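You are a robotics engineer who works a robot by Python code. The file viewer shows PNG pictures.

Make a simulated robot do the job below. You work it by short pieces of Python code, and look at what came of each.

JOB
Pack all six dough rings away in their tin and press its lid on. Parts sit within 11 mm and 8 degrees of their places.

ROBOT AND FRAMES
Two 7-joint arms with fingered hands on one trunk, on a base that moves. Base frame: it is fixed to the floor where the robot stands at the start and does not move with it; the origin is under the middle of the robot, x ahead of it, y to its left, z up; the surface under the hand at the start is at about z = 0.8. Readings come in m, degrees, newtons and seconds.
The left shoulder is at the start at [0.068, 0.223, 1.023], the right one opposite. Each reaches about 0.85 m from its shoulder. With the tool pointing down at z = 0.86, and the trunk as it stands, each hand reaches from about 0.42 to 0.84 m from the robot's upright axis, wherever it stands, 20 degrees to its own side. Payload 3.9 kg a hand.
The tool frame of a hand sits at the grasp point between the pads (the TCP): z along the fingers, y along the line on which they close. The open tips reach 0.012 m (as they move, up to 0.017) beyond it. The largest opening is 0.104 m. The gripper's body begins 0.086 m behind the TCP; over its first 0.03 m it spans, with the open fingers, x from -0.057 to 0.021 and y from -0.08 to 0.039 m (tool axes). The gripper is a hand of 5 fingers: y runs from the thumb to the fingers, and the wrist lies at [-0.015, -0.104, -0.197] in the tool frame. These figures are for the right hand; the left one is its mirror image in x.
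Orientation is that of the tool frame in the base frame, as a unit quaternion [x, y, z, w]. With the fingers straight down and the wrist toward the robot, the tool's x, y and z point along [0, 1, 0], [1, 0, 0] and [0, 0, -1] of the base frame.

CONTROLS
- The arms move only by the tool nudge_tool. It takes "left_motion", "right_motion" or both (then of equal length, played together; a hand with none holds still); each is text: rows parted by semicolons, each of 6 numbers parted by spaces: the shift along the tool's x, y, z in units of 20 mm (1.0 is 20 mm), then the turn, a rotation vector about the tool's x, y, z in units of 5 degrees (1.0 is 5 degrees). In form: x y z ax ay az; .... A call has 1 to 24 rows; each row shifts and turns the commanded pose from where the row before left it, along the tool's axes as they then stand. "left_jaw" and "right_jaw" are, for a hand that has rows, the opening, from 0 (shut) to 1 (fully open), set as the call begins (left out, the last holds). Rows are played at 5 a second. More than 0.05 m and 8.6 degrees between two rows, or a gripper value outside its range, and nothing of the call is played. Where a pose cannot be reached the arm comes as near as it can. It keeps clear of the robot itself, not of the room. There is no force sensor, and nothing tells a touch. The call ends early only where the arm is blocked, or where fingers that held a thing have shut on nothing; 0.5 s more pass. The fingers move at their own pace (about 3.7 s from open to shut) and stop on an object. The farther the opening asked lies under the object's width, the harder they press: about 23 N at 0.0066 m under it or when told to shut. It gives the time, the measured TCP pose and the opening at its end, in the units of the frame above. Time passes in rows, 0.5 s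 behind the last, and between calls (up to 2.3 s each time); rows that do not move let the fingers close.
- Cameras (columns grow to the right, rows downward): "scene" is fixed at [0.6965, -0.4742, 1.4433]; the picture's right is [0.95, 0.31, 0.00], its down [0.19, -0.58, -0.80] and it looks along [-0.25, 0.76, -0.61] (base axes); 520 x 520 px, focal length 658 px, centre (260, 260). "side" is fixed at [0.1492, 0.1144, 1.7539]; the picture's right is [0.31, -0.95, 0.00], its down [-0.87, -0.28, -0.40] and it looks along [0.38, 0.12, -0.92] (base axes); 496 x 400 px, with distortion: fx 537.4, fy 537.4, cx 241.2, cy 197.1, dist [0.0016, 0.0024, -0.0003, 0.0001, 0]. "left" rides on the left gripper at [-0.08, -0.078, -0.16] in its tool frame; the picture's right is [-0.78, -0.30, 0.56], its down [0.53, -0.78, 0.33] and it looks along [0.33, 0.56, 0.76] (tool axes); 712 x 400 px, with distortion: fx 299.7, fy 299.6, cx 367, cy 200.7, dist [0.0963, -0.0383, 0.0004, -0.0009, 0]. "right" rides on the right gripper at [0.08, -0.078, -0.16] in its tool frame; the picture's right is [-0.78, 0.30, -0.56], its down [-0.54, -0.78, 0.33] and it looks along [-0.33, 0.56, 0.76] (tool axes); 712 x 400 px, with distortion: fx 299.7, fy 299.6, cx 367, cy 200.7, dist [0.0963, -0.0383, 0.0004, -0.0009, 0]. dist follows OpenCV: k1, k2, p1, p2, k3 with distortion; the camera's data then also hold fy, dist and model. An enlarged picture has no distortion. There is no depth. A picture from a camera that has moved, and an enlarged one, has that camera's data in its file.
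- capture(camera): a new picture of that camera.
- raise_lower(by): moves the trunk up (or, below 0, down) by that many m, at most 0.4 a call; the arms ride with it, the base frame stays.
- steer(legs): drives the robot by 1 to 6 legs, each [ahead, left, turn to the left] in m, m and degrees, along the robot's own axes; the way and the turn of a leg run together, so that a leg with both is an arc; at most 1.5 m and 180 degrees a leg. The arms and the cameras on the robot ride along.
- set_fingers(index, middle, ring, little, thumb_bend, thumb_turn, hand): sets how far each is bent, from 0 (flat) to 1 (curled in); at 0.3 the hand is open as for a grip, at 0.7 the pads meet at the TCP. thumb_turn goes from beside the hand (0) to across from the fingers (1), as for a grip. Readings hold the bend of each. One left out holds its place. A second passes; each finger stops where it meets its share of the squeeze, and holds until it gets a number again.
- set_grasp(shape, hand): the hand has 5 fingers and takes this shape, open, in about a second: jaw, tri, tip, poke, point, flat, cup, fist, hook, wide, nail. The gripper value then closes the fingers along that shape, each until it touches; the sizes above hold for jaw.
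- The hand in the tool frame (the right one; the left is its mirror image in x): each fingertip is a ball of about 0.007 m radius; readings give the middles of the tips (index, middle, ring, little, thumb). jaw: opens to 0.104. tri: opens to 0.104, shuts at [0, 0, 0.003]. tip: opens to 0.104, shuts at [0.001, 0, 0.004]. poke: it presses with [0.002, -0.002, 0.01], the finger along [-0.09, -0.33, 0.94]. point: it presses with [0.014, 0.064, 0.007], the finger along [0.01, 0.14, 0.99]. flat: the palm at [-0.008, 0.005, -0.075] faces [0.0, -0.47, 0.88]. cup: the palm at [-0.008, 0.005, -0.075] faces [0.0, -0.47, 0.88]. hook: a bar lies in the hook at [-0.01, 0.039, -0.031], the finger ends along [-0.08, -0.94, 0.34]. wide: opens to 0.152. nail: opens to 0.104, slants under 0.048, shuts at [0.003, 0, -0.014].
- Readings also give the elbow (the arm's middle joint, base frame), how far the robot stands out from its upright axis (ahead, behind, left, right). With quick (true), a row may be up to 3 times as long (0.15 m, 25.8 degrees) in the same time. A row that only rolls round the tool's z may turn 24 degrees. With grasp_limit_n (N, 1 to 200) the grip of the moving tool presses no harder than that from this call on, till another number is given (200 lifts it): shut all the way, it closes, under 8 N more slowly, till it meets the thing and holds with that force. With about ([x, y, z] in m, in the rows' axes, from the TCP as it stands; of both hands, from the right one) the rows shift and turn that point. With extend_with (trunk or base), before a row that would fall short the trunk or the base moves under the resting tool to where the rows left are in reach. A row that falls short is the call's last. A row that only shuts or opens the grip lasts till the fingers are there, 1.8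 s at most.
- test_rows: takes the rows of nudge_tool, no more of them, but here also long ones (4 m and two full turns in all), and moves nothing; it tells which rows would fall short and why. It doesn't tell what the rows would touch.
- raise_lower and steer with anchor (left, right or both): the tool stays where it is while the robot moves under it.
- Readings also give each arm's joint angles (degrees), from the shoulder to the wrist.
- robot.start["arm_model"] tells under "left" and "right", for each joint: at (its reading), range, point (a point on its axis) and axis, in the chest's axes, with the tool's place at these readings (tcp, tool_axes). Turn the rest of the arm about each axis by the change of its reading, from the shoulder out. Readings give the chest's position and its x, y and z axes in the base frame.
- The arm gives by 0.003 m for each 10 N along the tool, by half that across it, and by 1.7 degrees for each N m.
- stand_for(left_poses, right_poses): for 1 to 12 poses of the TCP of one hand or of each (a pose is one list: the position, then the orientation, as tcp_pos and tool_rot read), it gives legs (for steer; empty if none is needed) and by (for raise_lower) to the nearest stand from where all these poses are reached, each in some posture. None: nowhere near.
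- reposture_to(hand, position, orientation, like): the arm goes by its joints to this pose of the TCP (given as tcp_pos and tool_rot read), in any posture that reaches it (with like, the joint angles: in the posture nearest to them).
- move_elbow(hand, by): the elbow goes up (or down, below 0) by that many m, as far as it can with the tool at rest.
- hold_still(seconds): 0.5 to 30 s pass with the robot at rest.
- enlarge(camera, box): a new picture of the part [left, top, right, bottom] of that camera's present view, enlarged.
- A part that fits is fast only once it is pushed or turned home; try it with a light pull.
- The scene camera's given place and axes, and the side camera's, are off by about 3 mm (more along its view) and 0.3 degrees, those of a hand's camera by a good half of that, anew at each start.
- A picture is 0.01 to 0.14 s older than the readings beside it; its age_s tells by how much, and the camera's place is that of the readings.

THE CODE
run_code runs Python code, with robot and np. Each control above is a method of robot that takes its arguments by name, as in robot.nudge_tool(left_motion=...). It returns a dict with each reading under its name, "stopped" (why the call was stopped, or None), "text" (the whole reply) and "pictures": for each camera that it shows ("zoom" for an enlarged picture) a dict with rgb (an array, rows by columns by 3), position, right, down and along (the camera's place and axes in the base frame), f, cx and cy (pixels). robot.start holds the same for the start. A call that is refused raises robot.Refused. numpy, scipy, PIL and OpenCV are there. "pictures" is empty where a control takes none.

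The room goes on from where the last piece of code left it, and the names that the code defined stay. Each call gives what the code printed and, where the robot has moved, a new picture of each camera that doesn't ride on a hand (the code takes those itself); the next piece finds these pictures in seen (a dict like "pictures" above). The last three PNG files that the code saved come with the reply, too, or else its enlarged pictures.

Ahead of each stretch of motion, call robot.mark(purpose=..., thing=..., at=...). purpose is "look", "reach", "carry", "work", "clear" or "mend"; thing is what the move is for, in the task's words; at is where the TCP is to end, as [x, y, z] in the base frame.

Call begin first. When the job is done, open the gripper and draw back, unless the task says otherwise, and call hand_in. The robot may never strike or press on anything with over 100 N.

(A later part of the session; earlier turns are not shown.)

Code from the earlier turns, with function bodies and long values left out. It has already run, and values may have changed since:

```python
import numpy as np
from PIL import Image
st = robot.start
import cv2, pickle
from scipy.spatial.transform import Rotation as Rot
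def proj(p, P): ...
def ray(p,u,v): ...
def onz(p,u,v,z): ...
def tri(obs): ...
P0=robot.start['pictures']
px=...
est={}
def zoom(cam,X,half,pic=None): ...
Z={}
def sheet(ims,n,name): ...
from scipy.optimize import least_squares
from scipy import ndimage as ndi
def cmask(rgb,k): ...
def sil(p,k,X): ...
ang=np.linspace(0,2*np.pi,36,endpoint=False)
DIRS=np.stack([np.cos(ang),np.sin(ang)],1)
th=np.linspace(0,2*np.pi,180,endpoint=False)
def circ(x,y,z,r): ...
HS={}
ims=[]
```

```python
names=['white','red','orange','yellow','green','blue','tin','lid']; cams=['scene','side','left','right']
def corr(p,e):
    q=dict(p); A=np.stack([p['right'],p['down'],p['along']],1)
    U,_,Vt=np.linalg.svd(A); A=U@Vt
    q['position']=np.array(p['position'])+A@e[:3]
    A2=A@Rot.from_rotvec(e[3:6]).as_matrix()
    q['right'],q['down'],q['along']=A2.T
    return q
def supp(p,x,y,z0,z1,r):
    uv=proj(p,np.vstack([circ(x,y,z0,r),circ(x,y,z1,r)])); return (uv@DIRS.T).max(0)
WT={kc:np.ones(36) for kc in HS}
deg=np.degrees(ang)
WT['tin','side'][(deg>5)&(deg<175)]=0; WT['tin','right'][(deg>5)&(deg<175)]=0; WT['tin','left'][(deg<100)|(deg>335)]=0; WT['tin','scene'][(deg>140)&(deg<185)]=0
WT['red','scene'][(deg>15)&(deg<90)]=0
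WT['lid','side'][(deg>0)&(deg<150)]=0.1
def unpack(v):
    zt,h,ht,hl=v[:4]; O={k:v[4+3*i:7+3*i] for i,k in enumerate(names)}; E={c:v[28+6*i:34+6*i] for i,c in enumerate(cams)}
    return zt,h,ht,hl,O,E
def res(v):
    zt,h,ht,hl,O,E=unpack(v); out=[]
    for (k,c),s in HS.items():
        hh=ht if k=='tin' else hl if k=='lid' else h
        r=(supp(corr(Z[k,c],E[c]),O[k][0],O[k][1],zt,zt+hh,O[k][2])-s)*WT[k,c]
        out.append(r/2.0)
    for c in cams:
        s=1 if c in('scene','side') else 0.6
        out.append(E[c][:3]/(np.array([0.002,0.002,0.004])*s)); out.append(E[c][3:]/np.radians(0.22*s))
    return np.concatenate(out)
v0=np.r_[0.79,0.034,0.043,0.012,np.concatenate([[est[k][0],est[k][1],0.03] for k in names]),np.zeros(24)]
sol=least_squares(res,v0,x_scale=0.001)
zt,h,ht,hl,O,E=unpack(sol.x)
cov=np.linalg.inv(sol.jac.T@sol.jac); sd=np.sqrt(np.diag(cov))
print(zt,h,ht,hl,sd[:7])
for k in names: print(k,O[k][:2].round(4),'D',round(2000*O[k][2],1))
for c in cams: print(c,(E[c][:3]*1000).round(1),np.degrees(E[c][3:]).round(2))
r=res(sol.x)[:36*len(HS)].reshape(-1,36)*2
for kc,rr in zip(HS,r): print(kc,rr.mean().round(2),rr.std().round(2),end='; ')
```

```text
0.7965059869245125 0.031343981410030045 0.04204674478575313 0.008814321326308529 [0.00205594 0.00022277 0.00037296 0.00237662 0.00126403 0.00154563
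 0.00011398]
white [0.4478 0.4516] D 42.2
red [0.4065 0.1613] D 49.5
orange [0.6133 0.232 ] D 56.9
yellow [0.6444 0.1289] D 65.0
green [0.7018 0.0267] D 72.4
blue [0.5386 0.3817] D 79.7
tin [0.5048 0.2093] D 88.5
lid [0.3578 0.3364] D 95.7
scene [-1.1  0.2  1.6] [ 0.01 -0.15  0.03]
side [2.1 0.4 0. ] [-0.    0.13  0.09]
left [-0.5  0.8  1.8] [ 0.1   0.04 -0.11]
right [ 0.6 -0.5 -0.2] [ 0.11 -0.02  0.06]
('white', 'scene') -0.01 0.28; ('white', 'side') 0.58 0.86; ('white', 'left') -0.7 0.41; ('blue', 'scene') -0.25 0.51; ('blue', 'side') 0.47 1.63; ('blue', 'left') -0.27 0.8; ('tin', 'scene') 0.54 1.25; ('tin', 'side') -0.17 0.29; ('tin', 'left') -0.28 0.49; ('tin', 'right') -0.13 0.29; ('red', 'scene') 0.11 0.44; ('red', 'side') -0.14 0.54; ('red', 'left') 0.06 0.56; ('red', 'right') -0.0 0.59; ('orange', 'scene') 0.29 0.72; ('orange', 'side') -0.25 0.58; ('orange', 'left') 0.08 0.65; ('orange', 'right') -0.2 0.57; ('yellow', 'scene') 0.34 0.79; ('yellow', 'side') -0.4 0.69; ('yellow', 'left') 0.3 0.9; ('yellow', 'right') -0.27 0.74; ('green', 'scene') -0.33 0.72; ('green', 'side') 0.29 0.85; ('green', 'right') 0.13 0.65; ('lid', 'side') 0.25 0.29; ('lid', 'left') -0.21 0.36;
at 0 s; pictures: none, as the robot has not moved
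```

```python
CE={c:E[c].copy() for c in cams}; OB={k:O[k].copy() for k in names}; ZT=zt
a=robot.enlarge(camera='scene', box=[100,100,260,260])['pictures']['zoom']
b=robot.enlarge(camera='scene', box=[165,0,285,120])['pictures']['zoom']
def toolT(r,h):
    return np.array(r[h+'_tcp_pos']), Rot.from_quat(r[h+'_tool_rot']).as_matrix()
def drawtips(p,r,h,cam):
    im=np.clip(p['rgb'].astype(float)*1.5,0,255).astype(np.uint8).copy(); q=corr(p,CE[cam]); t,R=toolT(r,h)
    for f in r[h+'_fingertips']:
        X=t+R@np.array(f); u,v=proj(q,X)[0]; rad=0.007*p['f']/((X-q['position'])@q['along'])
        cv2.circle(im,(int(round(u*4-2)),int(round(v*4-2))),int(rad*4),(255,0,0),1,cv2.LINE_AA,2)
    return im
sheet([cv2.resize(drawtips(a,st,'right','scene'),None,fx=1.7,fy=1.7),cv2.resize(drawtips(b,st,'left','scene'),None,fx=1.7,fy=1.7)],2,'e.png')
ps=corr(P0['side'],CE['side'])
for uv in [(80,149),(250,135),(470,119),(80,342),(440,312),(296,202),(306,300)]: print(uv,onz(ps,*uv,ZT).round(3))
ps=corr(P0['scene'],CE['scene'])
for uv in [(368,197),(490,515),(160,206),(133,510)]: print(uv,onz(ps,*uv,ZT).round(3))
```

```text
(80, 149) [0.55  0.581 0.797]
(250, 135) [0.686 0.263 0.797]
(470, 119) [ 0.862 -0.16   0.797]
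(80, 342) [0.201 0.421 0.797]
(440, 312) [ 0.444 -0.166  0.797]
(296, 202) [0.571 0.134 0.797]
(306, 300) [0.392 0.066 0.797]
(368, 197) [0.556 0.576 0.797]
(490, 515) [ 0.803 -0.021  0.797]
(160, 206) [0.203 0.427 0.797]
(133, 510) [ 0.437 -0.136  0.797]
at 0 s; pictures: e.png
```

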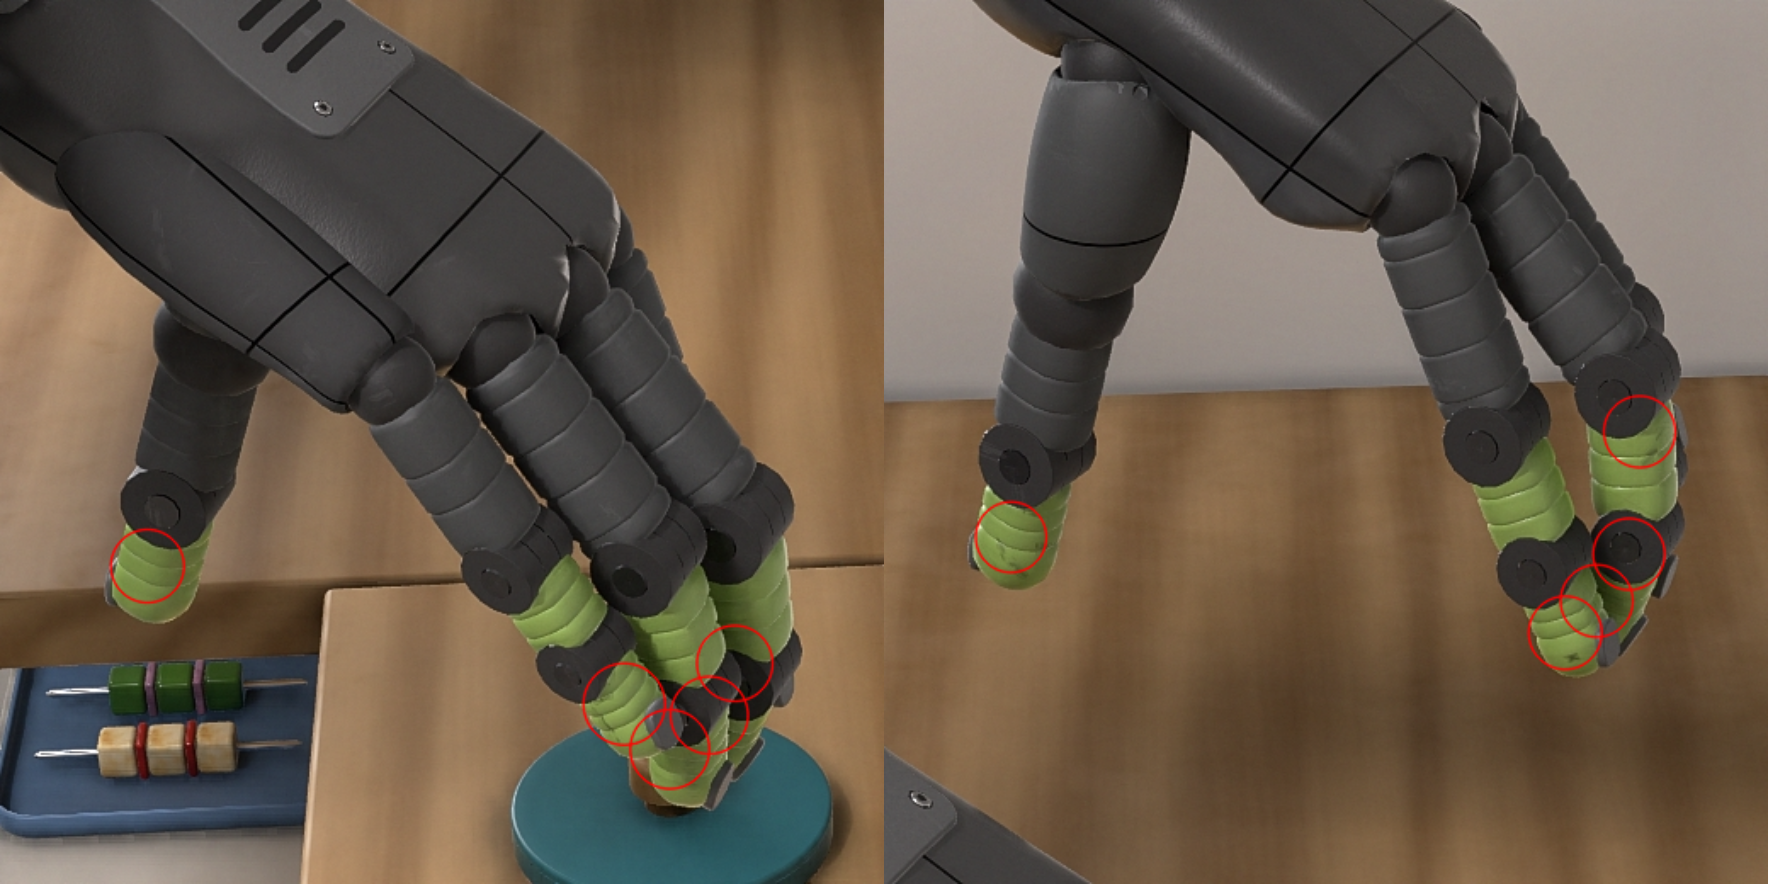

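```python
from scipy.spatial.transform import Slerp
R0=np.array([[0,1,0],[1,0,0],[0,0,-1.]]).T
def RY(yaw): return Rot.from_euler('z',yaw,degrees=True).as_matrix()@R0
def mkrows(poses,t,R):
    rows=[]
    for t2,R2 in poses:
        d=R.T@(np.array(t2)-t)/0.02; a=np.degrees(Rot.from_matrix(R.T@R2).as_rotvec())/5
        rows.append(' '.join(f'{x:.4f}' for x in np.r_[d,a])); t,R=np.array(t2),R2
    return '; '.join(rows)
CMD={h:toolT(st,h) for h in ('left','right')}
def test(h,poses):
    r=robot.test_rows(**{h+'_motion':mkrows(poses,*CMD[h])}); print(h,r['text'][:600])
def at(k,z): return np.array([OB[k][0],OB[k][1],z])
test('left',[(at('blue',0.88),RY(0)),(at('blue',0.825),RY(0)),(at('blue',0.89),RY(0)),(at('tin',0.89),RY(0)),(at('tin',0.84),RY(0)),(at('white',0.89),RY(0)),(at('white',0.825),RY(0)),(at('lid',0.89),RY(0)),(at('lid',0.82),RY(0))])
test('right',[(at('green',0.88),RY(0)),(at('green',0.825),RY(0)),(at('green',0.89),RY(0)),(at('tin',0.89),RY(20)),(at('tin',0.84),RY(20)),(at('yellow',0.89),RY(20)),(at('yellow',0.825),RY(20)),(at('orange',0.89),RY(20)),(at('orange',0.82),RY(20)),(at('red',0.89),RY(20)),(at('red',0.82),RY(20))])
robot.mark(purpose='reach',thing='blue dough ring',at=[0.5386,0.3817,0.826])
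r=robot.set_grasp(shape='tri',hand='left'); print(r['text'])
b=robot.enlarge(camera='scene', box=[165,0,285,120])['pictures']['zoom']
Image.fromarray(cv2.resize(drawtips(b,r,'left','scene'),None,fx=1.5,fy=1.5)).save('e.png')
```

```text
left left hand would fall short: row 9 (row 9: joint 4 at its end (1 is at the shoulder); short by 0.073 m and 0.0 degrees; the last pose is in reach with the trunk moved by 0.05 m; with extend_with the robot looks for a place from which the rows are in reach)
left fingertips at the last pose, as now bent (base frame): [[0.414, 0.33, 0.819], [0.415, 0.347, 0.818], [0.416, 0.364, 0.822], [0.413, 0.379, 0.841], [0.297, 0.336, 0.82]]
right every row is in reach
right fingertips at the last pose, as now bent (base frame): [[0.458, 0.185, 0.818], [0.465, 0.17, 0.817], [0.471, 0.154, 0.821], [0.474, 0.139, 0.84], [0.35, 0.139, 0.819]]
time_s: 0.9
left_tcp_pos: [0.3564, 0.3639, 1.0821]
left_tool_rot: [0.707, 0.707, -0.001, 0.0]
left_opening: 0.1021
left_shape: tri
left_bend: [0.31, 0.3, 0.92, 0.92, 0.3, 0.97]
left_fingertips: [[-0.0075, 0.0576, 0.004], [0.0086, 0.0592, 0.0043], [0.0253, -0.0076, -0.0502], [0.0364, -0.0089, -0.0552], [0.0004, -0.0589, 0.0012]]
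left_joint angles: [34.0, 106.1, 24.4, 119.7, 108.0, -90.0, 35.2]
left_elbow: [0.0477, 0.5353, 1.1224]
right_tcp_pos: [0.4351, 0.039, 1.0733]
right_tool_rot: [0.708, 0.706, -0.002, 0.001]
right_opening: 0.1038
right_shape: jaw
right_bend: [0.3, 0.3, 0.3, 0.3, 0.3, 0.97]
right_fingertips: [[0.0058, 0.0585, 0.0033], [-0.0108, 0.0597, 0.0038], [-0.0281, 0.059, -0.0001], [-0.0432, 0.0573, -0.0191], [0.0, -0.0587, 0.0021]]
right_joint angles: [128.9, 10.9, -71.7, 100.1, -96.9, 107.7, -93.4]
right_elbow: [0.3545, -0.2675, 1.1782]
trunk travel left (down, up): [-0.151, 0.24]
robot x, y, heading: [-0.0001, -0.0008, 0.2]
stands out: [0.512, 0.432, 0.613, 0.325]
chest position: [0.0297, 0.0024, 1.0318]
chest axes: [[0.9788, -0.0004, -0.2047], [0.0, 1.0, -0.0019], [0.2047, 0.0019, 0.9788]]
at 1 s; pictures: scene, side, e.png
```

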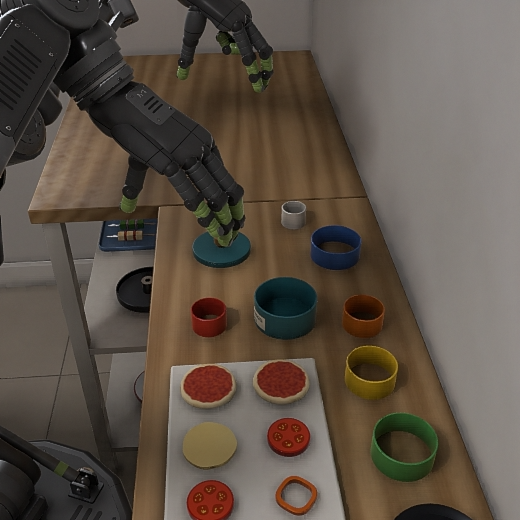

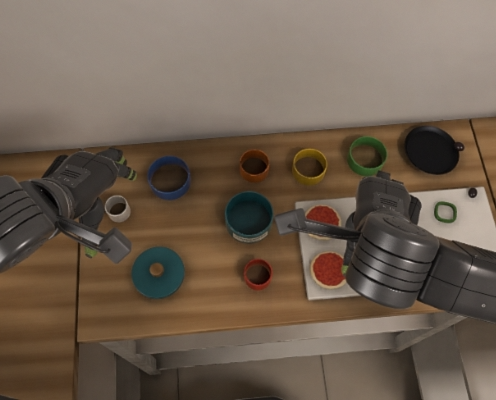

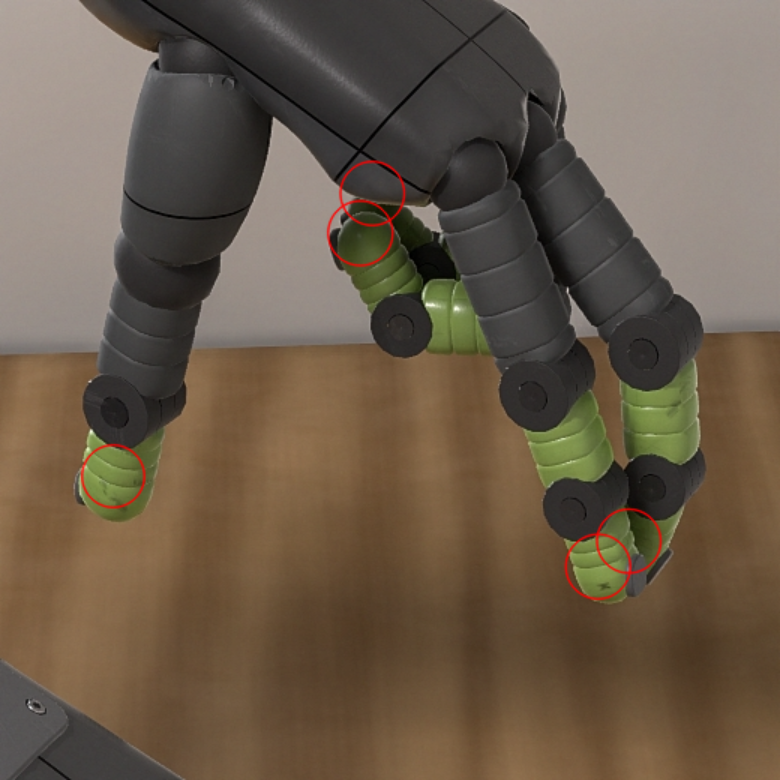

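```python
def bez(ctrl,n=400):
    from math import comb
    c=np.array(ctrl,float); m=len(c)-1; s=np.linspace(0,1,n)[:,None]
    return sum(comb(m,i)*s**i*(1-s)**(m-i)*c[i] for i in range(m+1))
def rounded(pts,rad=0.03):
    pts=[np.array(p,float) for p in pts]; out=[pts[0]]
    if np.isscalar(rad): rad=[rad]*(len(pts)-2)
    for i in range(1,len(pts)-1):
        a,b,c=pts[i-1],pts[i],pts[i+1]; la,lc=np.linalg.norm(a-b),np.linalg.norm(c-b)
        ra=min(rad[i-1],la*(0.5 if i>1 else 0.55)); rc=min(rad[i-1],lc*(0.5 if i<len(pts)-2 else 0.55))
        out+=list(bez([b+(a-b)/la*ra,b,b+(c-b)/lc*rc],40))
    out.append(pts[-1]); return np.array(out)
def timed(curve,Ra,Rb,step=0.03,n=None,rot_span=(0.05,0.85),ramp=3):
    L=np.r_[0,np.cumsum(np.linalg.norm(np.diff(curve,axis=0),axis=1))]
    angd=np.degrees(Rot.from_matrix(Ra.T@Rb).magnitude())
    def prof(n):
        i=np.arange(n); w=np.minimum(1,np.minimum((i+0.8)/ramp,(n-i-0.4)/(ramp+0.5))); return w/w.sum()
    if n is None:
        n=2
        while n<24 and (prof(n).max()*L[-1]>step or prof(n).max()*angd/(rot_span[1]-rot_span[0])>7.5): n+=1
    s=np.cumsum(prof(n)); sl=Slerp([0,1],Rot.from_matrix([Ra,Rb]))
    return [(np.array([np.interp(si*L[-1],L,curve[:,j]) for j in range(3)]), sl(np.clip((si-rot_span[0])/(rot_span[1]-rot_span[0]),0,1)).as_matrix()) for si in s]
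LAST=r
def go(left=None,right=None,**kw):
    global LAST
    args=dict(kw)
    for h,p in (('left',left),('right',right)):
        if p is not None: args[h+'_motion']=mkrows(p,*CMD[h])
    r=robot.nudge_tool(**args); LAST=r
    for h,p in (('left',left),('right',right)):
        if p is not None:
            CMD[h]=(np.array(p[-1][0]),p[-1][1]); t,R=toolT(r,h)
            print(h,'t',r['time_s'],'pos',t,'err mm',((t-CMD[h][0])*1000).round(1),'rot err',np.degrees(Rot.from_matrix(R@CMD[h][1].T).as_rotvec()).round(2),'open',r[h+'_opening'],'stopped',r['stopped'])
            print('  tips',[r[h+'_fingertips'][i] for i in (0,1,4)],'q',r[h+'_joint angles'],'chest',r['chest position'])
    if r['stopped']: print(r['text'])
    return r
tg=at('blue',0.826)+[0,-0.0005,0]
t0=CMD['left'][0]
cv=np.vstack([bez([t0,t0+[0.09,0.01,-0.05],tg+[0,0,0.15],tg+[0,0,0.03]]),tg])
poses=timed(cv,CMD['left'][1],RY(0),step=0.035)
print(len(poses)); test('left',poses)
robot.mark(purpose='reach',thing='blue dough ring',at=tg.tolist())
r=go(left=poses); print(list(r['pictures'].keys()))
def views(X,cs=('scene','side','left','right'),half=0.072):
    out={}
    for c in cs:
        p=robot.capture(camera=c)['pictures'][c]
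        u,v=proj(p,X)[0]; H,W=p['rgb'].shape[:2]
        if 0<u<W and 0<v<H and (np.array(X)-p['position'])@np.array(p['along'])>0: out[c]=zoom(c,X,half,p)
    return out
V=views(at('blue',0.82))
sheet([drawtips(V[c],r,'left',c) for c in V],3,'e.png')
```

```text
13
left every row is in reach
left fingertips at the last pose, as now bent (base frame): [[0.595, 0.373, 0.826], [0.596, 0.39, 0.825], [0.53, 0.406, 0.879], [0.527, 0.417, 0.884], [0.478, 0.381, 0.826]]
left t 4.7 pos [0.5379 0.3823 0.8276] err mm [-0.7  1.1  1.6] rot err [-0.08  0.08  0.  ] open 0.1021 stopped None
  tips [[-0.0079, 0.0584, 0.0025], [0.0086, 0.0592, 0.0043], [-0.0004, -0.06, 0.0021]] q [-23.4, 118.3, 19.5, 108.3, 78.7, -35.8, 46.9] chest [0.0303, 0.0011, 1.0318]
[]
at 5 s; pictures: scene, side
```

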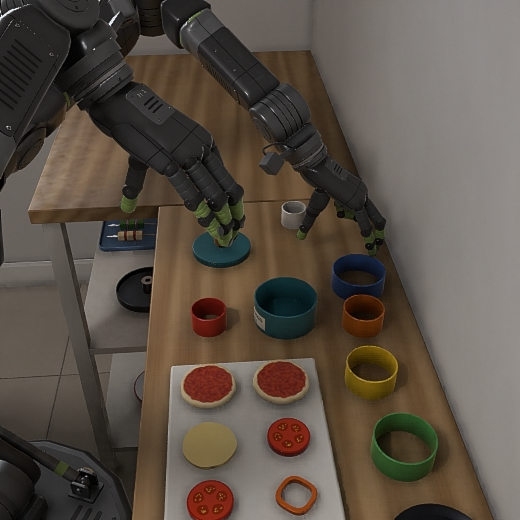

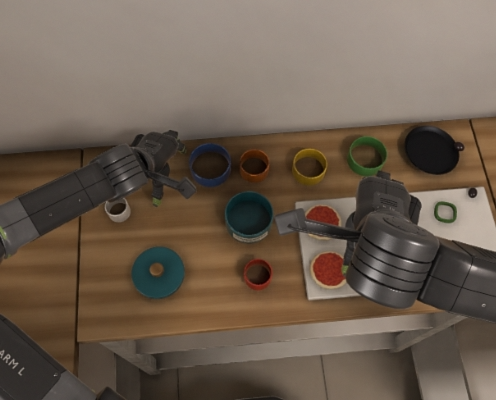

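View /workdir/runs/start0/e.png

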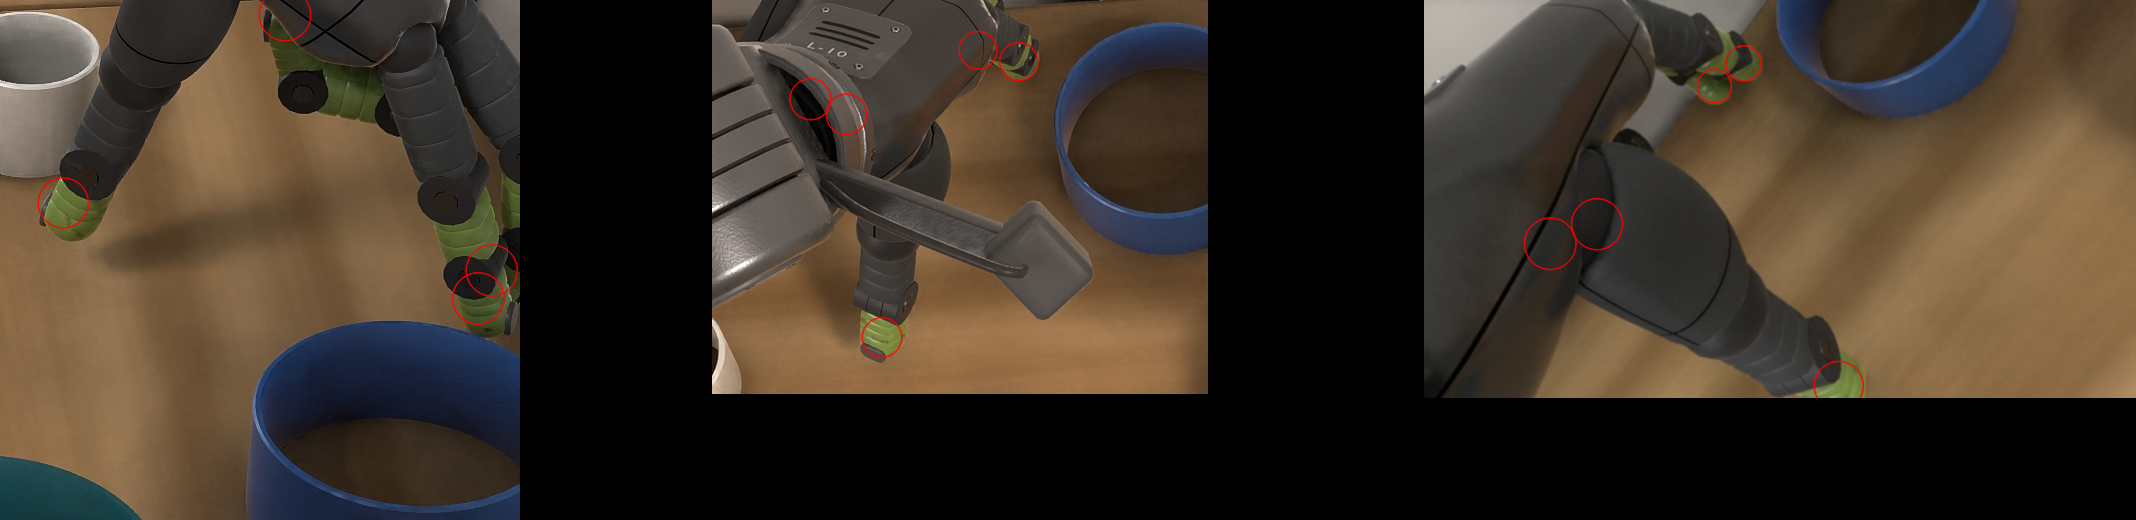

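```python
print(r['text'])
for p in poses: print(p[0].round(4))
a=robot.enlarge(camera='scene', box=[260,150,420,340])['pictures']['zoom']
b=robot.enlarge(camera='side', box=[90,110,290,250])['pictures']['zoom']
sheet([drawtips(a,r,'left','scene'),drawtips(b,r,'left','side'),robot.capture(camera='left')['pictures']['left']['rgb']],3,'f.png')
```

```text
time_s: 4.7
left_tcp_pos: [0.5379, 0.3823, 0.8276]
left_tool_rot: [0.707, 0.707, -0.001, 0.0]
left_opening: 0.1021
left_shape: tri
left_bend: [0.31, 0.3, 0.95, 0.96, 0.3, 0.97]
left_fingertips: [[-0.0079, 0.0584, 0.0025], [0.0086, 0.0592, 0.0043], [0.0247, -0.0067, -0.0553], [0.0363, -0.0078, -0.0616], [-0.0004, -0.06, 0.0021]]
left_joint angles: [-23.4, 118.3, 19.5, 108.3, 78.7, -35.8, 46.9]
left_elbow: [0.1774, 0.5073, 1.1459]
right_tcp_pos: [0.4351, 0.039, 1.0733]
right_tool_rot: [0.708, 0.706, -0.002, 0.001]
right_opening: 0.1038
right_shape: jaw
right_bend: [0.3, 0.3, 0.3, 0.3, 0.3, 0.97]
right_fingertips: [[0.0058, 0.0585, 0.0033], [-0.0108, 0.0597, 0.0038], [-0.0281, 0.059, -0.0001], [-0.0432, 0.0573, -0.0191], [0.0, -0.0587, 0.0021]]
right_joint angles: [129.0, 10.9, -71.6, 100.2, -96.8, 107.8, -93.2]
right_elbow: [0.3545, -0.2675, 1.1782]
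left joints allow a turn about the tool's z of: [180.0, -150.0]
trunk travel left (down, up): [-0.151, 0.24]
robot x, y, heading: [-0.0001, -0.0008, 0.2]
stands out: [0.614, 0.431, 0.588, 0.325]
chest position: [0.0303, 0.0011, 1.0318]
chest axes: [[0.9786, -0.0004, -0.2056], [0.0, 1.0, -0.0019], [0.2056, 0.0018, 0.9786]]
[0.3638 0.3648 1.0782]
[0.3811 0.3667 1.0684]
[0.4076 0.3694 1.0525]
[0.4353 0.3721 1.0342]
[0.4615 0.3746 1.0138]
[0.4855 0.3767 0.9909]
[0.5061 0.3785 0.9649]
[0.5223 0.3799 0.9359]
[0.533  0.3808 0.9045]
[0.538  0.3812 0.8716]
[0.5386 0.3812 0.8469]
[0.5386 0.3812 0.8317]
[0.5386 0.3812 0.826 ]
at 5 s; pictures: none, as the robot has not moved
```

View /workdir/runs/start0/f.png

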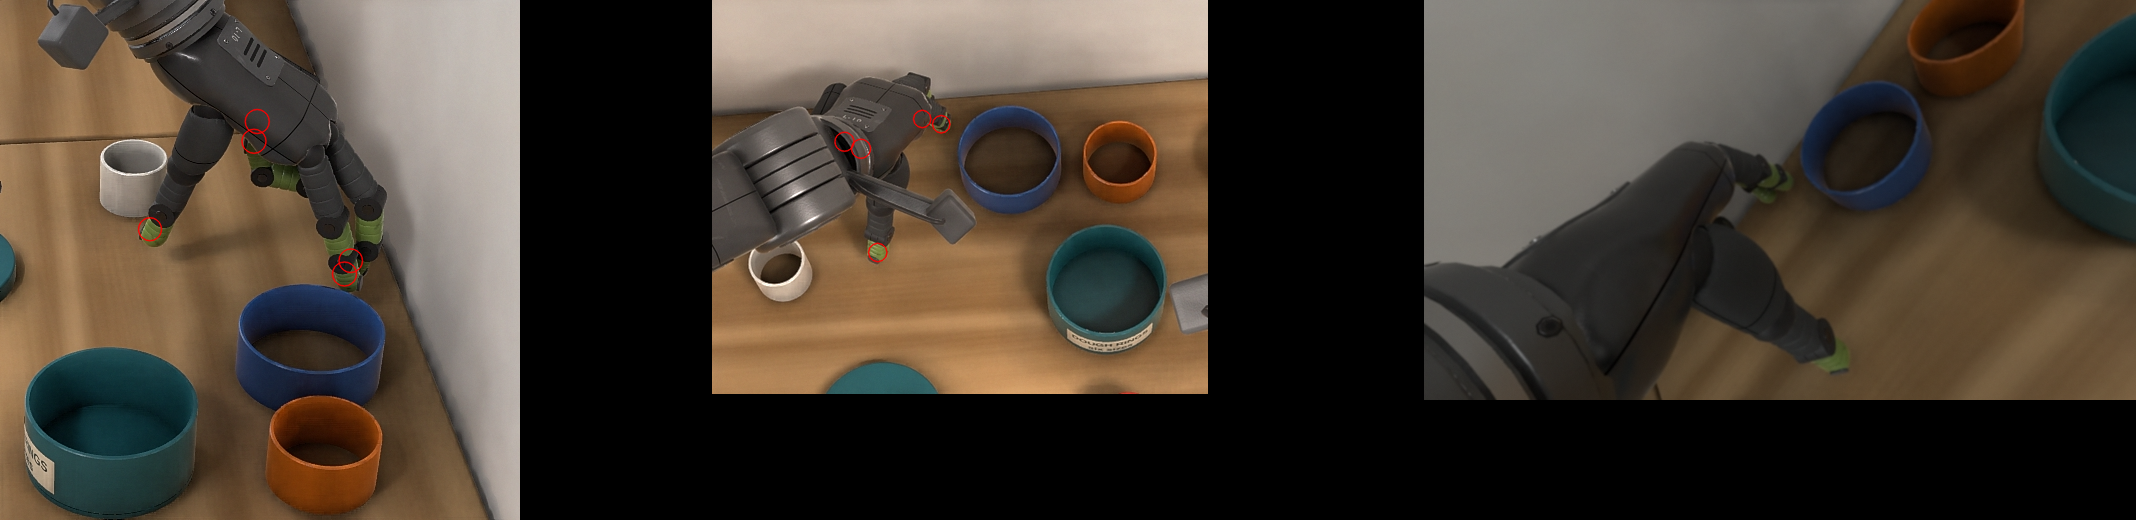

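```python
def fit_table(k,X,cs=('scene','side','left','right'),verbose=True):
    V=views(np.array([X[0],X[1],0.812]),cs); S={}
    for c,p in V.items():
        try:
            hh=sil(p,k,[X[0],X[1],0.812]); S[c]=((hh+0.5)@DIRS.T).max(0)+0.4
        except Exception as e: pass
    H={'tin':0.042,'lid':0.010}.get(k,0.03134)
    def rs(v): return np.concatenate([supp(corr(V[c],CE[c]),v[0],v[1],ZT,ZT+H,OB[k][2])-S[c] for c in S])
    s=least_squares(rs,X[:2],loss='soft_l1',x_scale=0.001); s=least_squares(rs,s.x,loss='cauchy',x_scale=0.001)
    rr=rs(s.x).reshape(-1,36)
    if verbose: print(k,s.x.round(4),'moved mm',((s.x-OB[k][:2])*1000).round(1),{c:round(float(np.median(abs(x))),1) for c,x in zip(S,rr)})
    return s.x,V
g=onz(corr(P0['side'],CE['side']),209.5,162,0.828); print(g)
xb,V=fit_table('blue',g)
for k in names:
    if k!='blue': fit_table(k,OB[k][:2],('scene','side'))
sheet([V[c]['rgb'] for c in V],2,'g.png')
```

```text
[0.58737591 0.3152112  0.828     ]
blue [0.589  0.3153] moved mm [ 50.5 -66.4] {'scene': 0.5, 'side': 0.3, 'left': 1.8, 'right': 2.6}
white [0.4478 0.4517] moved mm [-0.   0.1] {'scene': 0.4, 'side': 17.2}
red [0.4065 0.1613] moved mm [ 0. -0.] {'scene': 0.2, 'side': 0.3}
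orange [0.6133 0.2319] moved mm [ 0.  -0.1] {'scene': 0.4, 'side': 0.4}
yellow [0.6443 0.129 ] moved mm [-0.  0.] {'scene': 0.8, 'side': 0.5}
green [0.7018 0.0267] moved mm [-0.1  0.1] {'scene': 0.5, 'side': 0.4}
tin [0.505  0.2093] moved mm [0.2 0.1] {'scene': 0.8, 'side': 0.9}
lid [0.3578 0.3362] moved mm [-0.1 -0.2] {'scene': 1.1, 'side': 0.8}
at 5 s; pictures: g.png
```

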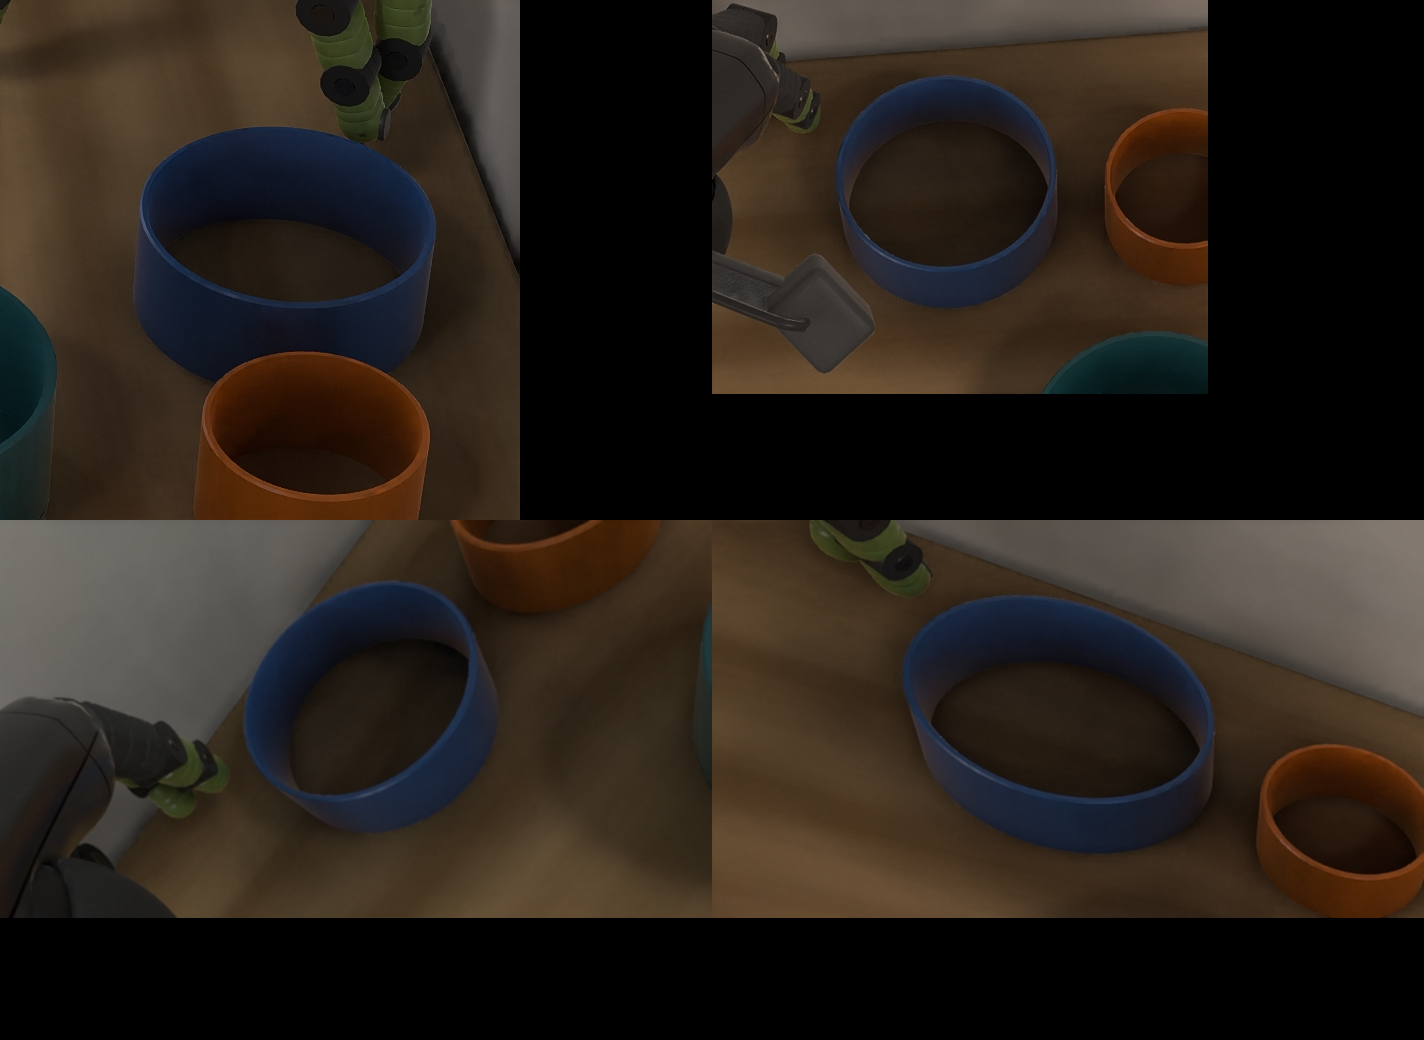

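```python
X,e=tri([(corr(V['scene'],CE['scene']),362,118),(corr(V['right'],CE['right']),198,57),(corr(V['side'],CE['side']),89,116),(corr(V['left'],CE['left']),208,252)])
t,R=toolT(LAST,'left'); print('index tip in tool',(R.T@(X-t)).round(4),e)
OB['blue'][:2]=xb
tg=at('blue',0.856); t0=CMD['left'][0]
cv=rounded([t0,[t0[0],t0[1],0.876],[tg[0],tg[1],0.876],tg],0.022)
poses=timed(cv,CMD['left'][1],RY(-32),step=0.018,rot_span=(0.2,0.8))
print(len(poses)); test('left',poses)
robot.mark(purpose='mend',thing='blue dough ring',at=at('blue',0.826).tolist())
r=go(left=poses,left_jaw=0.95)
xb,V=fit_table('blue',xb,('scene','right','left'))
sheet([drawtips(V[c],r,'left',c) for c in V],3,'h1.png')
```

```text
index tip in tool [-0.0077  0.0612  0.0067] [array([-0.6,  0.7]), array([-5.9, -6.3]), array([ 2.4, -1.9]), array([4.3, 1.7])]
11
left every row is in reach
left fingertips at the last pose, as now bent (base frame): [[0.633, 0.277, 0.856], [0.642, 0.291, 0.855], [0.595, 0.34, 0.914], [0.6, 0.349, 0.92], [0.537, 0.347, 0.856]]
left t 7.2 pos [0.5881 0.3143 0.8585] err mm [-0.9 -1.   2.5] rot err [ 0.11 -0.2   0.05] open 0.0974 stopped None
  tips [[-0.0083, 0.0545, 0.0043], [0.0087, 0.0566, 0.0036], [0.0001, -0.0574, 0.0026]] q [-39.4, 124.6, 40.3, 92.4, 117.9, -37.4, -11.7] chest [0.0307, 0.001, 1.0318]
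blue [0.5888 0.3152] moved mm [-0.3 -0.1] {'scene': 1.0, 'right': 2.2, 'left': 4.4}
at 7 s; pictures: scene, side
```

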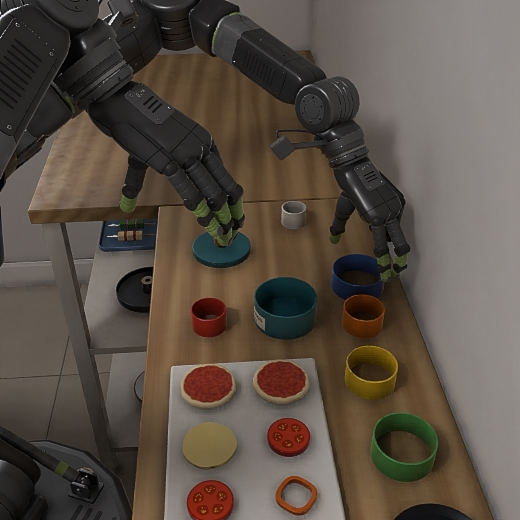

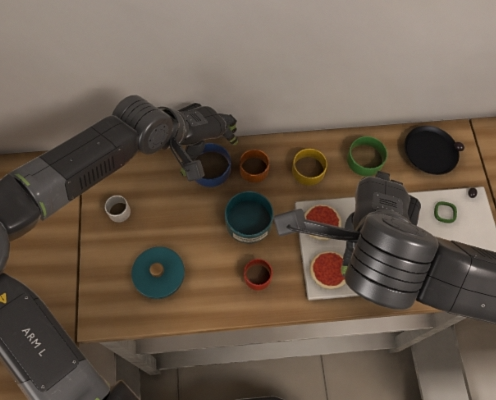

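View /workdir/runs/start0/h1.png

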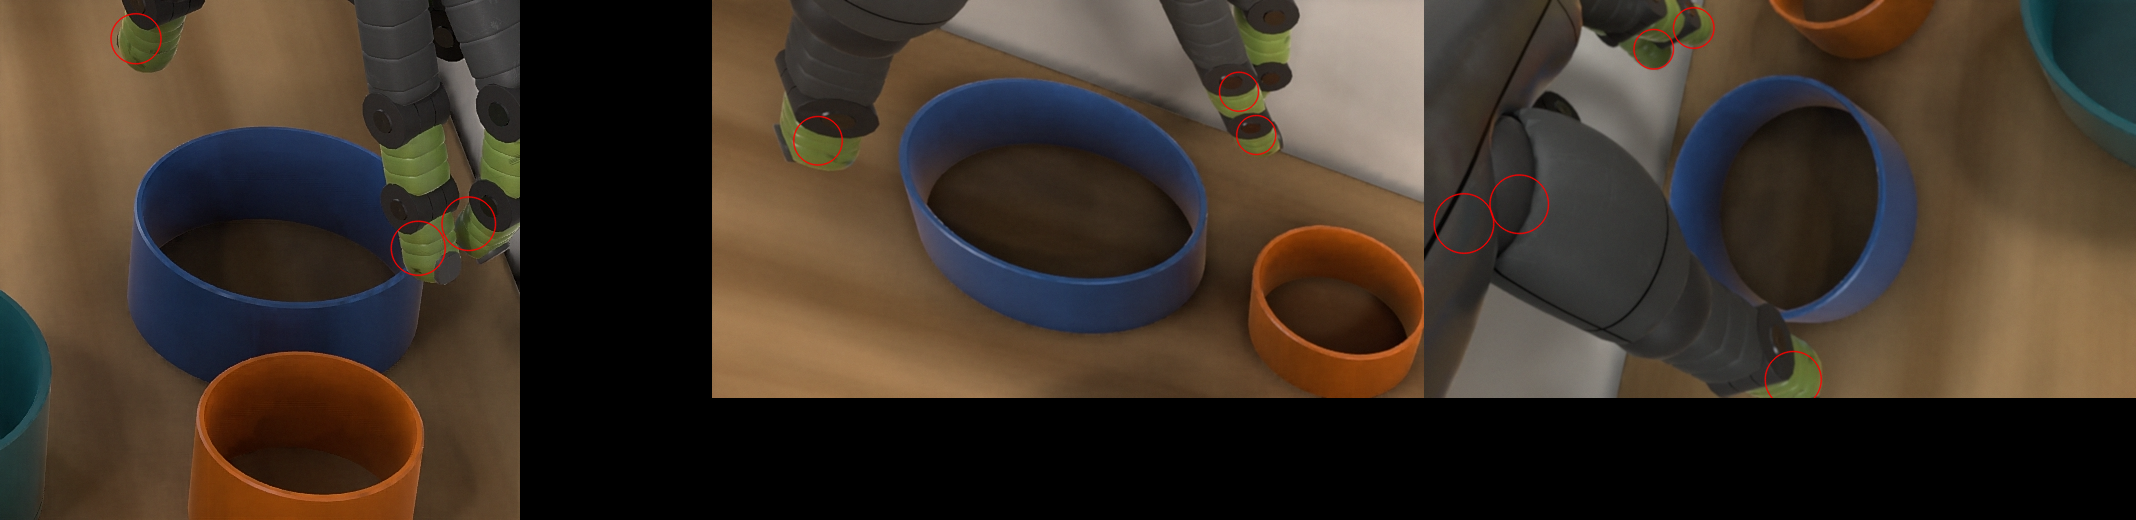

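```python
def sync(h,w=1.0):
    t,R=toolT(LAST,h); CMD[h]=(CMD[h][0]*(1-w)+t*w,CMD[h][1])
def line(h,tg,R=None,step=0.012,n=None):
    return timed(np.array([CMD[h][0],tg]),CMD[h][1],CMD[h][1] if R is None else R,step=step,n=n,rot_span=(0,1),ramp=2)
sync('left',0.8)
robot.mark(purpose='reach',thing='blue dough ring',at=at('blue',0.828).tolist())
r=go(left=line('left',at('blue',0.828)))
xb2,V=fit_table('blue',xb,('scene','right'))
ims=[drawtips(V[c],r,'left',c) for c in V]
if np.linalg.norm(xb2-xb)<0.003:
    r=go(left=[CMD['left']],left_jaw=0.0,grasp_limit_n=8)
    V=views(at('blue',0.815),('scene','right','left'))
    ims+=[drawtips(V[c],r,'left',c) for c in V]
sheet(ims,3,'h2.png')
```

```text
left t 8.5 pos [0.589  0.314  0.8288] err mm [-0.  -1.3  0.8] rot err [ 0.11 -0.2   0.05] open 0.0974 stopped None
  tips [[-0.0083, 0.0545, 0.0043], [0.0087, 0.0566, 0.0036], [0.0001, -0.0574, 0.0026]] q [-42.8, 124.8, 39.5, 92.5, 116.7, -33.4, -11.8] chest [0.0307, 0.001, 1.0318]
blue [0.5878 0.3148] moved mm [-1.2 -0.5] {'scene': 4.4, 'right': 0.9}
left t 10.5 pos [0.5891 0.3141 0.8288] err mm [ 0.1 -1.2  0.8] rot err [ 0.21 -0.14  0.05] open 0.0779 stopped None
  tips [[-0.0081, 0.0493, 0.0046], [0.0085, 0.0458, 0.0043], [-0.0015, -0.0419, 0.0028]] q [-42.8, 124.7, 39.5, 92.5, 116.7, -33.4, -11.8] chest [0.0308, 0.001, 1.0317]
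at 10 s; pictures: scene, side
```

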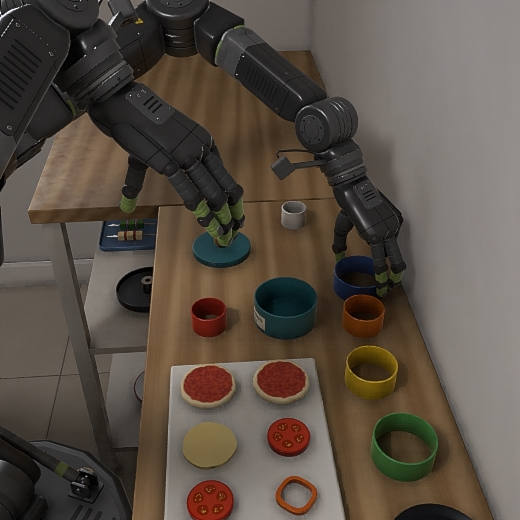

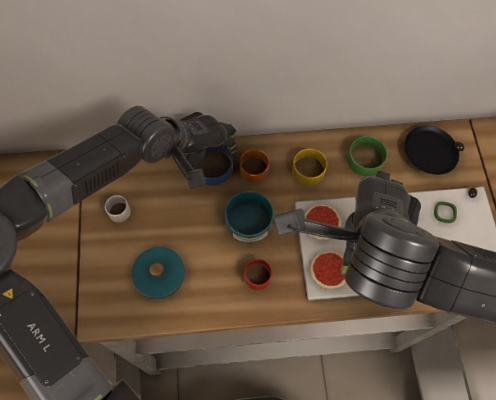

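View /workdir/runs/start0/h2.png

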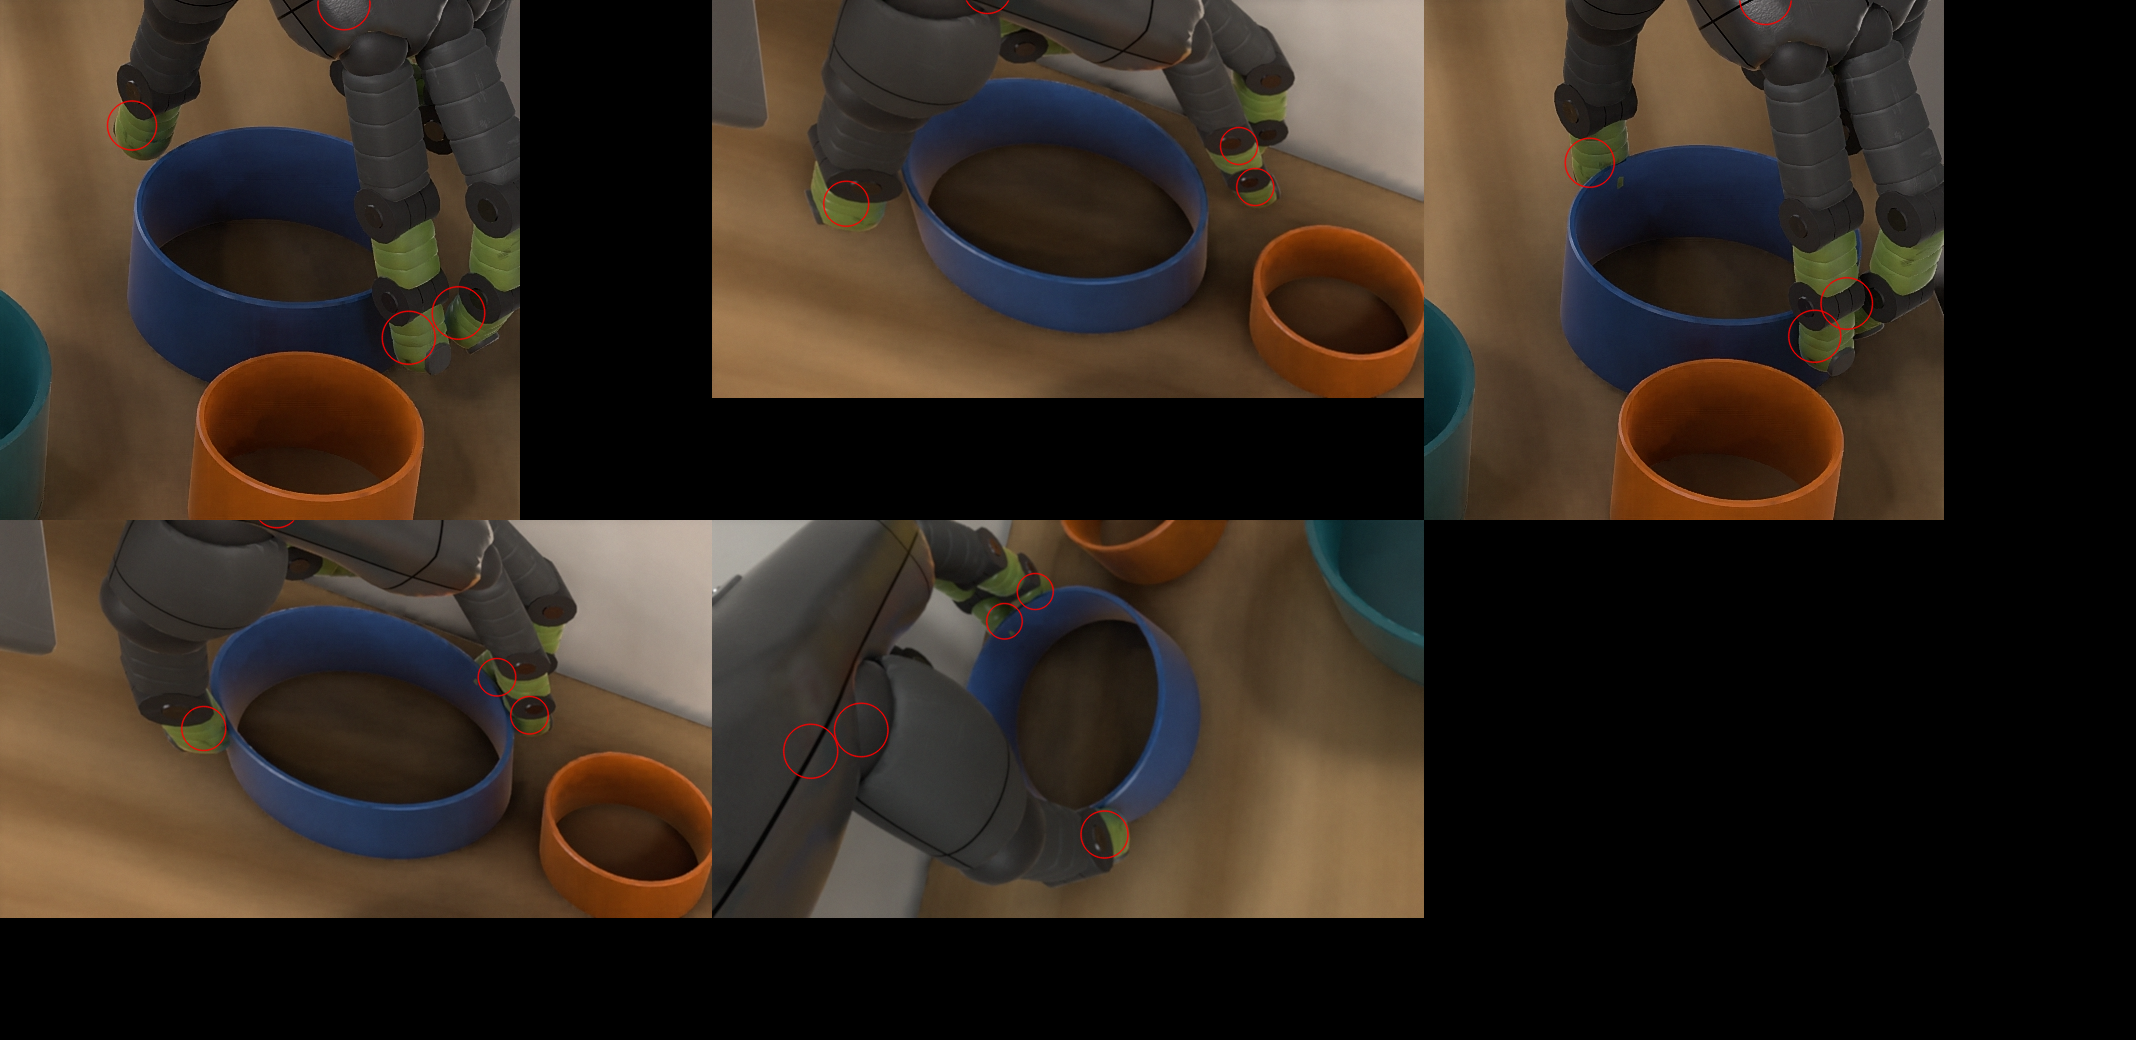

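```python
a2=np.linspace(0,2*np.pi,120,endpoint=False); D2=np.stack([np.cos(a2),np.sin(a2)],1)
th2=np.linspace(0,2*np.pi,120,endpoint=False)
def circ3(c,ax,dz,r):
    n=np.array([ax[0],ax[1],1.]); n/=np.linalg.norm(n); u=np.cross([0,1,0],n); u/=np.linalg.norm(u); v=np.cross(n,u)
    return np.array(c)+dz*n+r*(np.cos(th2)[:,None]*u+np.sin(th2)[:,None]*v)
def cpts(p,k,sub=2):
    m=cmask(p['rgb'],k); m=ndi.binary_opening(m,iterations=1); m=ndi.binary_closing(m,iterations=1)
    lab,n=ndi.label(m); sz=ndi.sum(m,lab,range(1,n+1)); m=np.isin(lab,1+np.nonzero(sz>120)[0])
    cs,_=cv2.findContours(m.astype(np.uint8),cv2.RETR_LIST,cv2.CHAIN_APPROX_NONE)
    cs=[c[:,0,:] for c in cs if len(c)>40]
    if not cs: return np.zeros((0,2))
    P=np.vstack(cs).astype(float)[::sub]; H,W=m.shape
    P=P[(P[:,0]>2)&(P[:,1]>2)&(P[:,0]<W-3)&(P[:,1]<H-3)]
    return P+0.5
def sdf(q,P,c,ax,r,H,w):
    PD=P@D2.T
    def s(pts): return (PD-(proj(q,pts)@D2.T).max(0)).max(1)
    so=s(np.vstack([circ3(c,ax,-H/2,r),circ3(c,ax,H/2,r)]))
    if w is None: return so+0.5
    si=np.maximum(s(circ3(c,ax,-H/2,r-w)),s(circ3(c,ax,H/2,r-w)))
    return np.maximum(so,-si)+0.5
HR=0.0314
for k in ['white','red','orange','yellow','green']:
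    PP={c:cpts(Z[k,c],k) for c in cams if (k,c) in Z}
    f=lambda v: np.concatenate([sdf(corr(Z[k,c],CE[c]),PP[c],v[:3],v[3:5],v[5],v[6],v[7]) for c in PP])
    s=least_squares(f,np.r_[at(k,ZT+HR/2),0,0,OB[k][2],HR,0.002],loss='arctan',f_scale=2,x_scale=[1e-3]*3+[.02]*2+[1e-3]*3)
    print(k,s.x[:3].round(4),np.degrees(s.x[3:5]).round(1),(s.x[5:]*[2000,1000,1000]).round(2))
WALL=0.0021
def fit_ring(V,k,c0,free=(0,1,2,3,4),ax0=(0,0),H=None,w='d',r=None,off=None):
    H=HR if H is None else H; w=WALL if w=='d' else w; r=OB[k][2] if r is None else r
    Q={c:corr(V[c],CE[c]) for c in V}; PP={c:cpts(V[c],k) for c in V}
    if off:
        for c in off:
            if c in Q: Q[c]['cx']+=off[c][0]; Q[c]['cy']+=off[c][1]
    x=np.r_[c0,ax0].astype(float); free=list(free); xs=np.array([1e-3]*3+[.02]*2)
    def f(v):
        y=x.copy(); y[free]=v
        return np.concatenate([sdf(Q[c],PP[c],y[:3],y[3:5],r,H,w) for c in PP if len(PP[c])])
    v=x[free]
    for fs in (8,4,2): v=least_squares(f,v,loss='arctan',f_scale=fs,x_scale=xs[free],max_nfev=40).x
    x[free]=v
    return x
def overlay(p,cam,items,off=None,gain=1.5):
    q=corr(p,CE[cam])
    if off and cam in off: q['cx']+=off[cam][0]; q['cy']+=off[cam][1]
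    im=np.clip(p['rgb'].astype(float)*gain,0,255).astype(np.uint8).copy()
    for x,r,H,col in items:
        for dz in (-H/2,H/2):
            for u,v in proj(q,circ3(x[:3],x[3:5],dz,r))[::2]:
                if 0<=u<im.shape[1] and 0<=v<im.shape[0]: im[int(v),int(u)]=col
    return im
def crop(im,w=520): 
    W=im.shape[1]; return im[:,max(0,(W-w)//2):(W+w)//2]
x=fit_ring(V,'blue',at('blue',ZT+HR/2)); t,R=toolT(LAST,'left')
INH=R.T@(x[:3]-t)
print(x[:3].round(4),np.degrees(x[3:]).round(1),'in hand',INH.round(4))
sheet([crop(overlay(V[c],c,[(x,OB['blue'][2],HR,(255,255,0))])) for c in V],3,'i.png')
```

```text
white [0.4479 0.4516 0.8122] [-0.1  0. ] [42.   31.51  2.05]
red [0.4065 0.1613 0.8123] [-0.4 -0. ] [49.28 31.41  2.17]
orange [0.6134 0.2321 0.8119] [ 0.3 -0.5] [56.64 31.36  1.92]
yellow [0.6444 0.1289 0.8122] [-0.5 -0.1] [64.45 31.5   2.34]
green [0.7018 0.0267 0.8125] [0.  0.1] [72.21 31.4   1.88]
[0.5915 0.3116 0.8126] [-0.6 -0.1] in hand [-0.0009  0.0033  0.0162]
at 10 s; pictures: i.png
```

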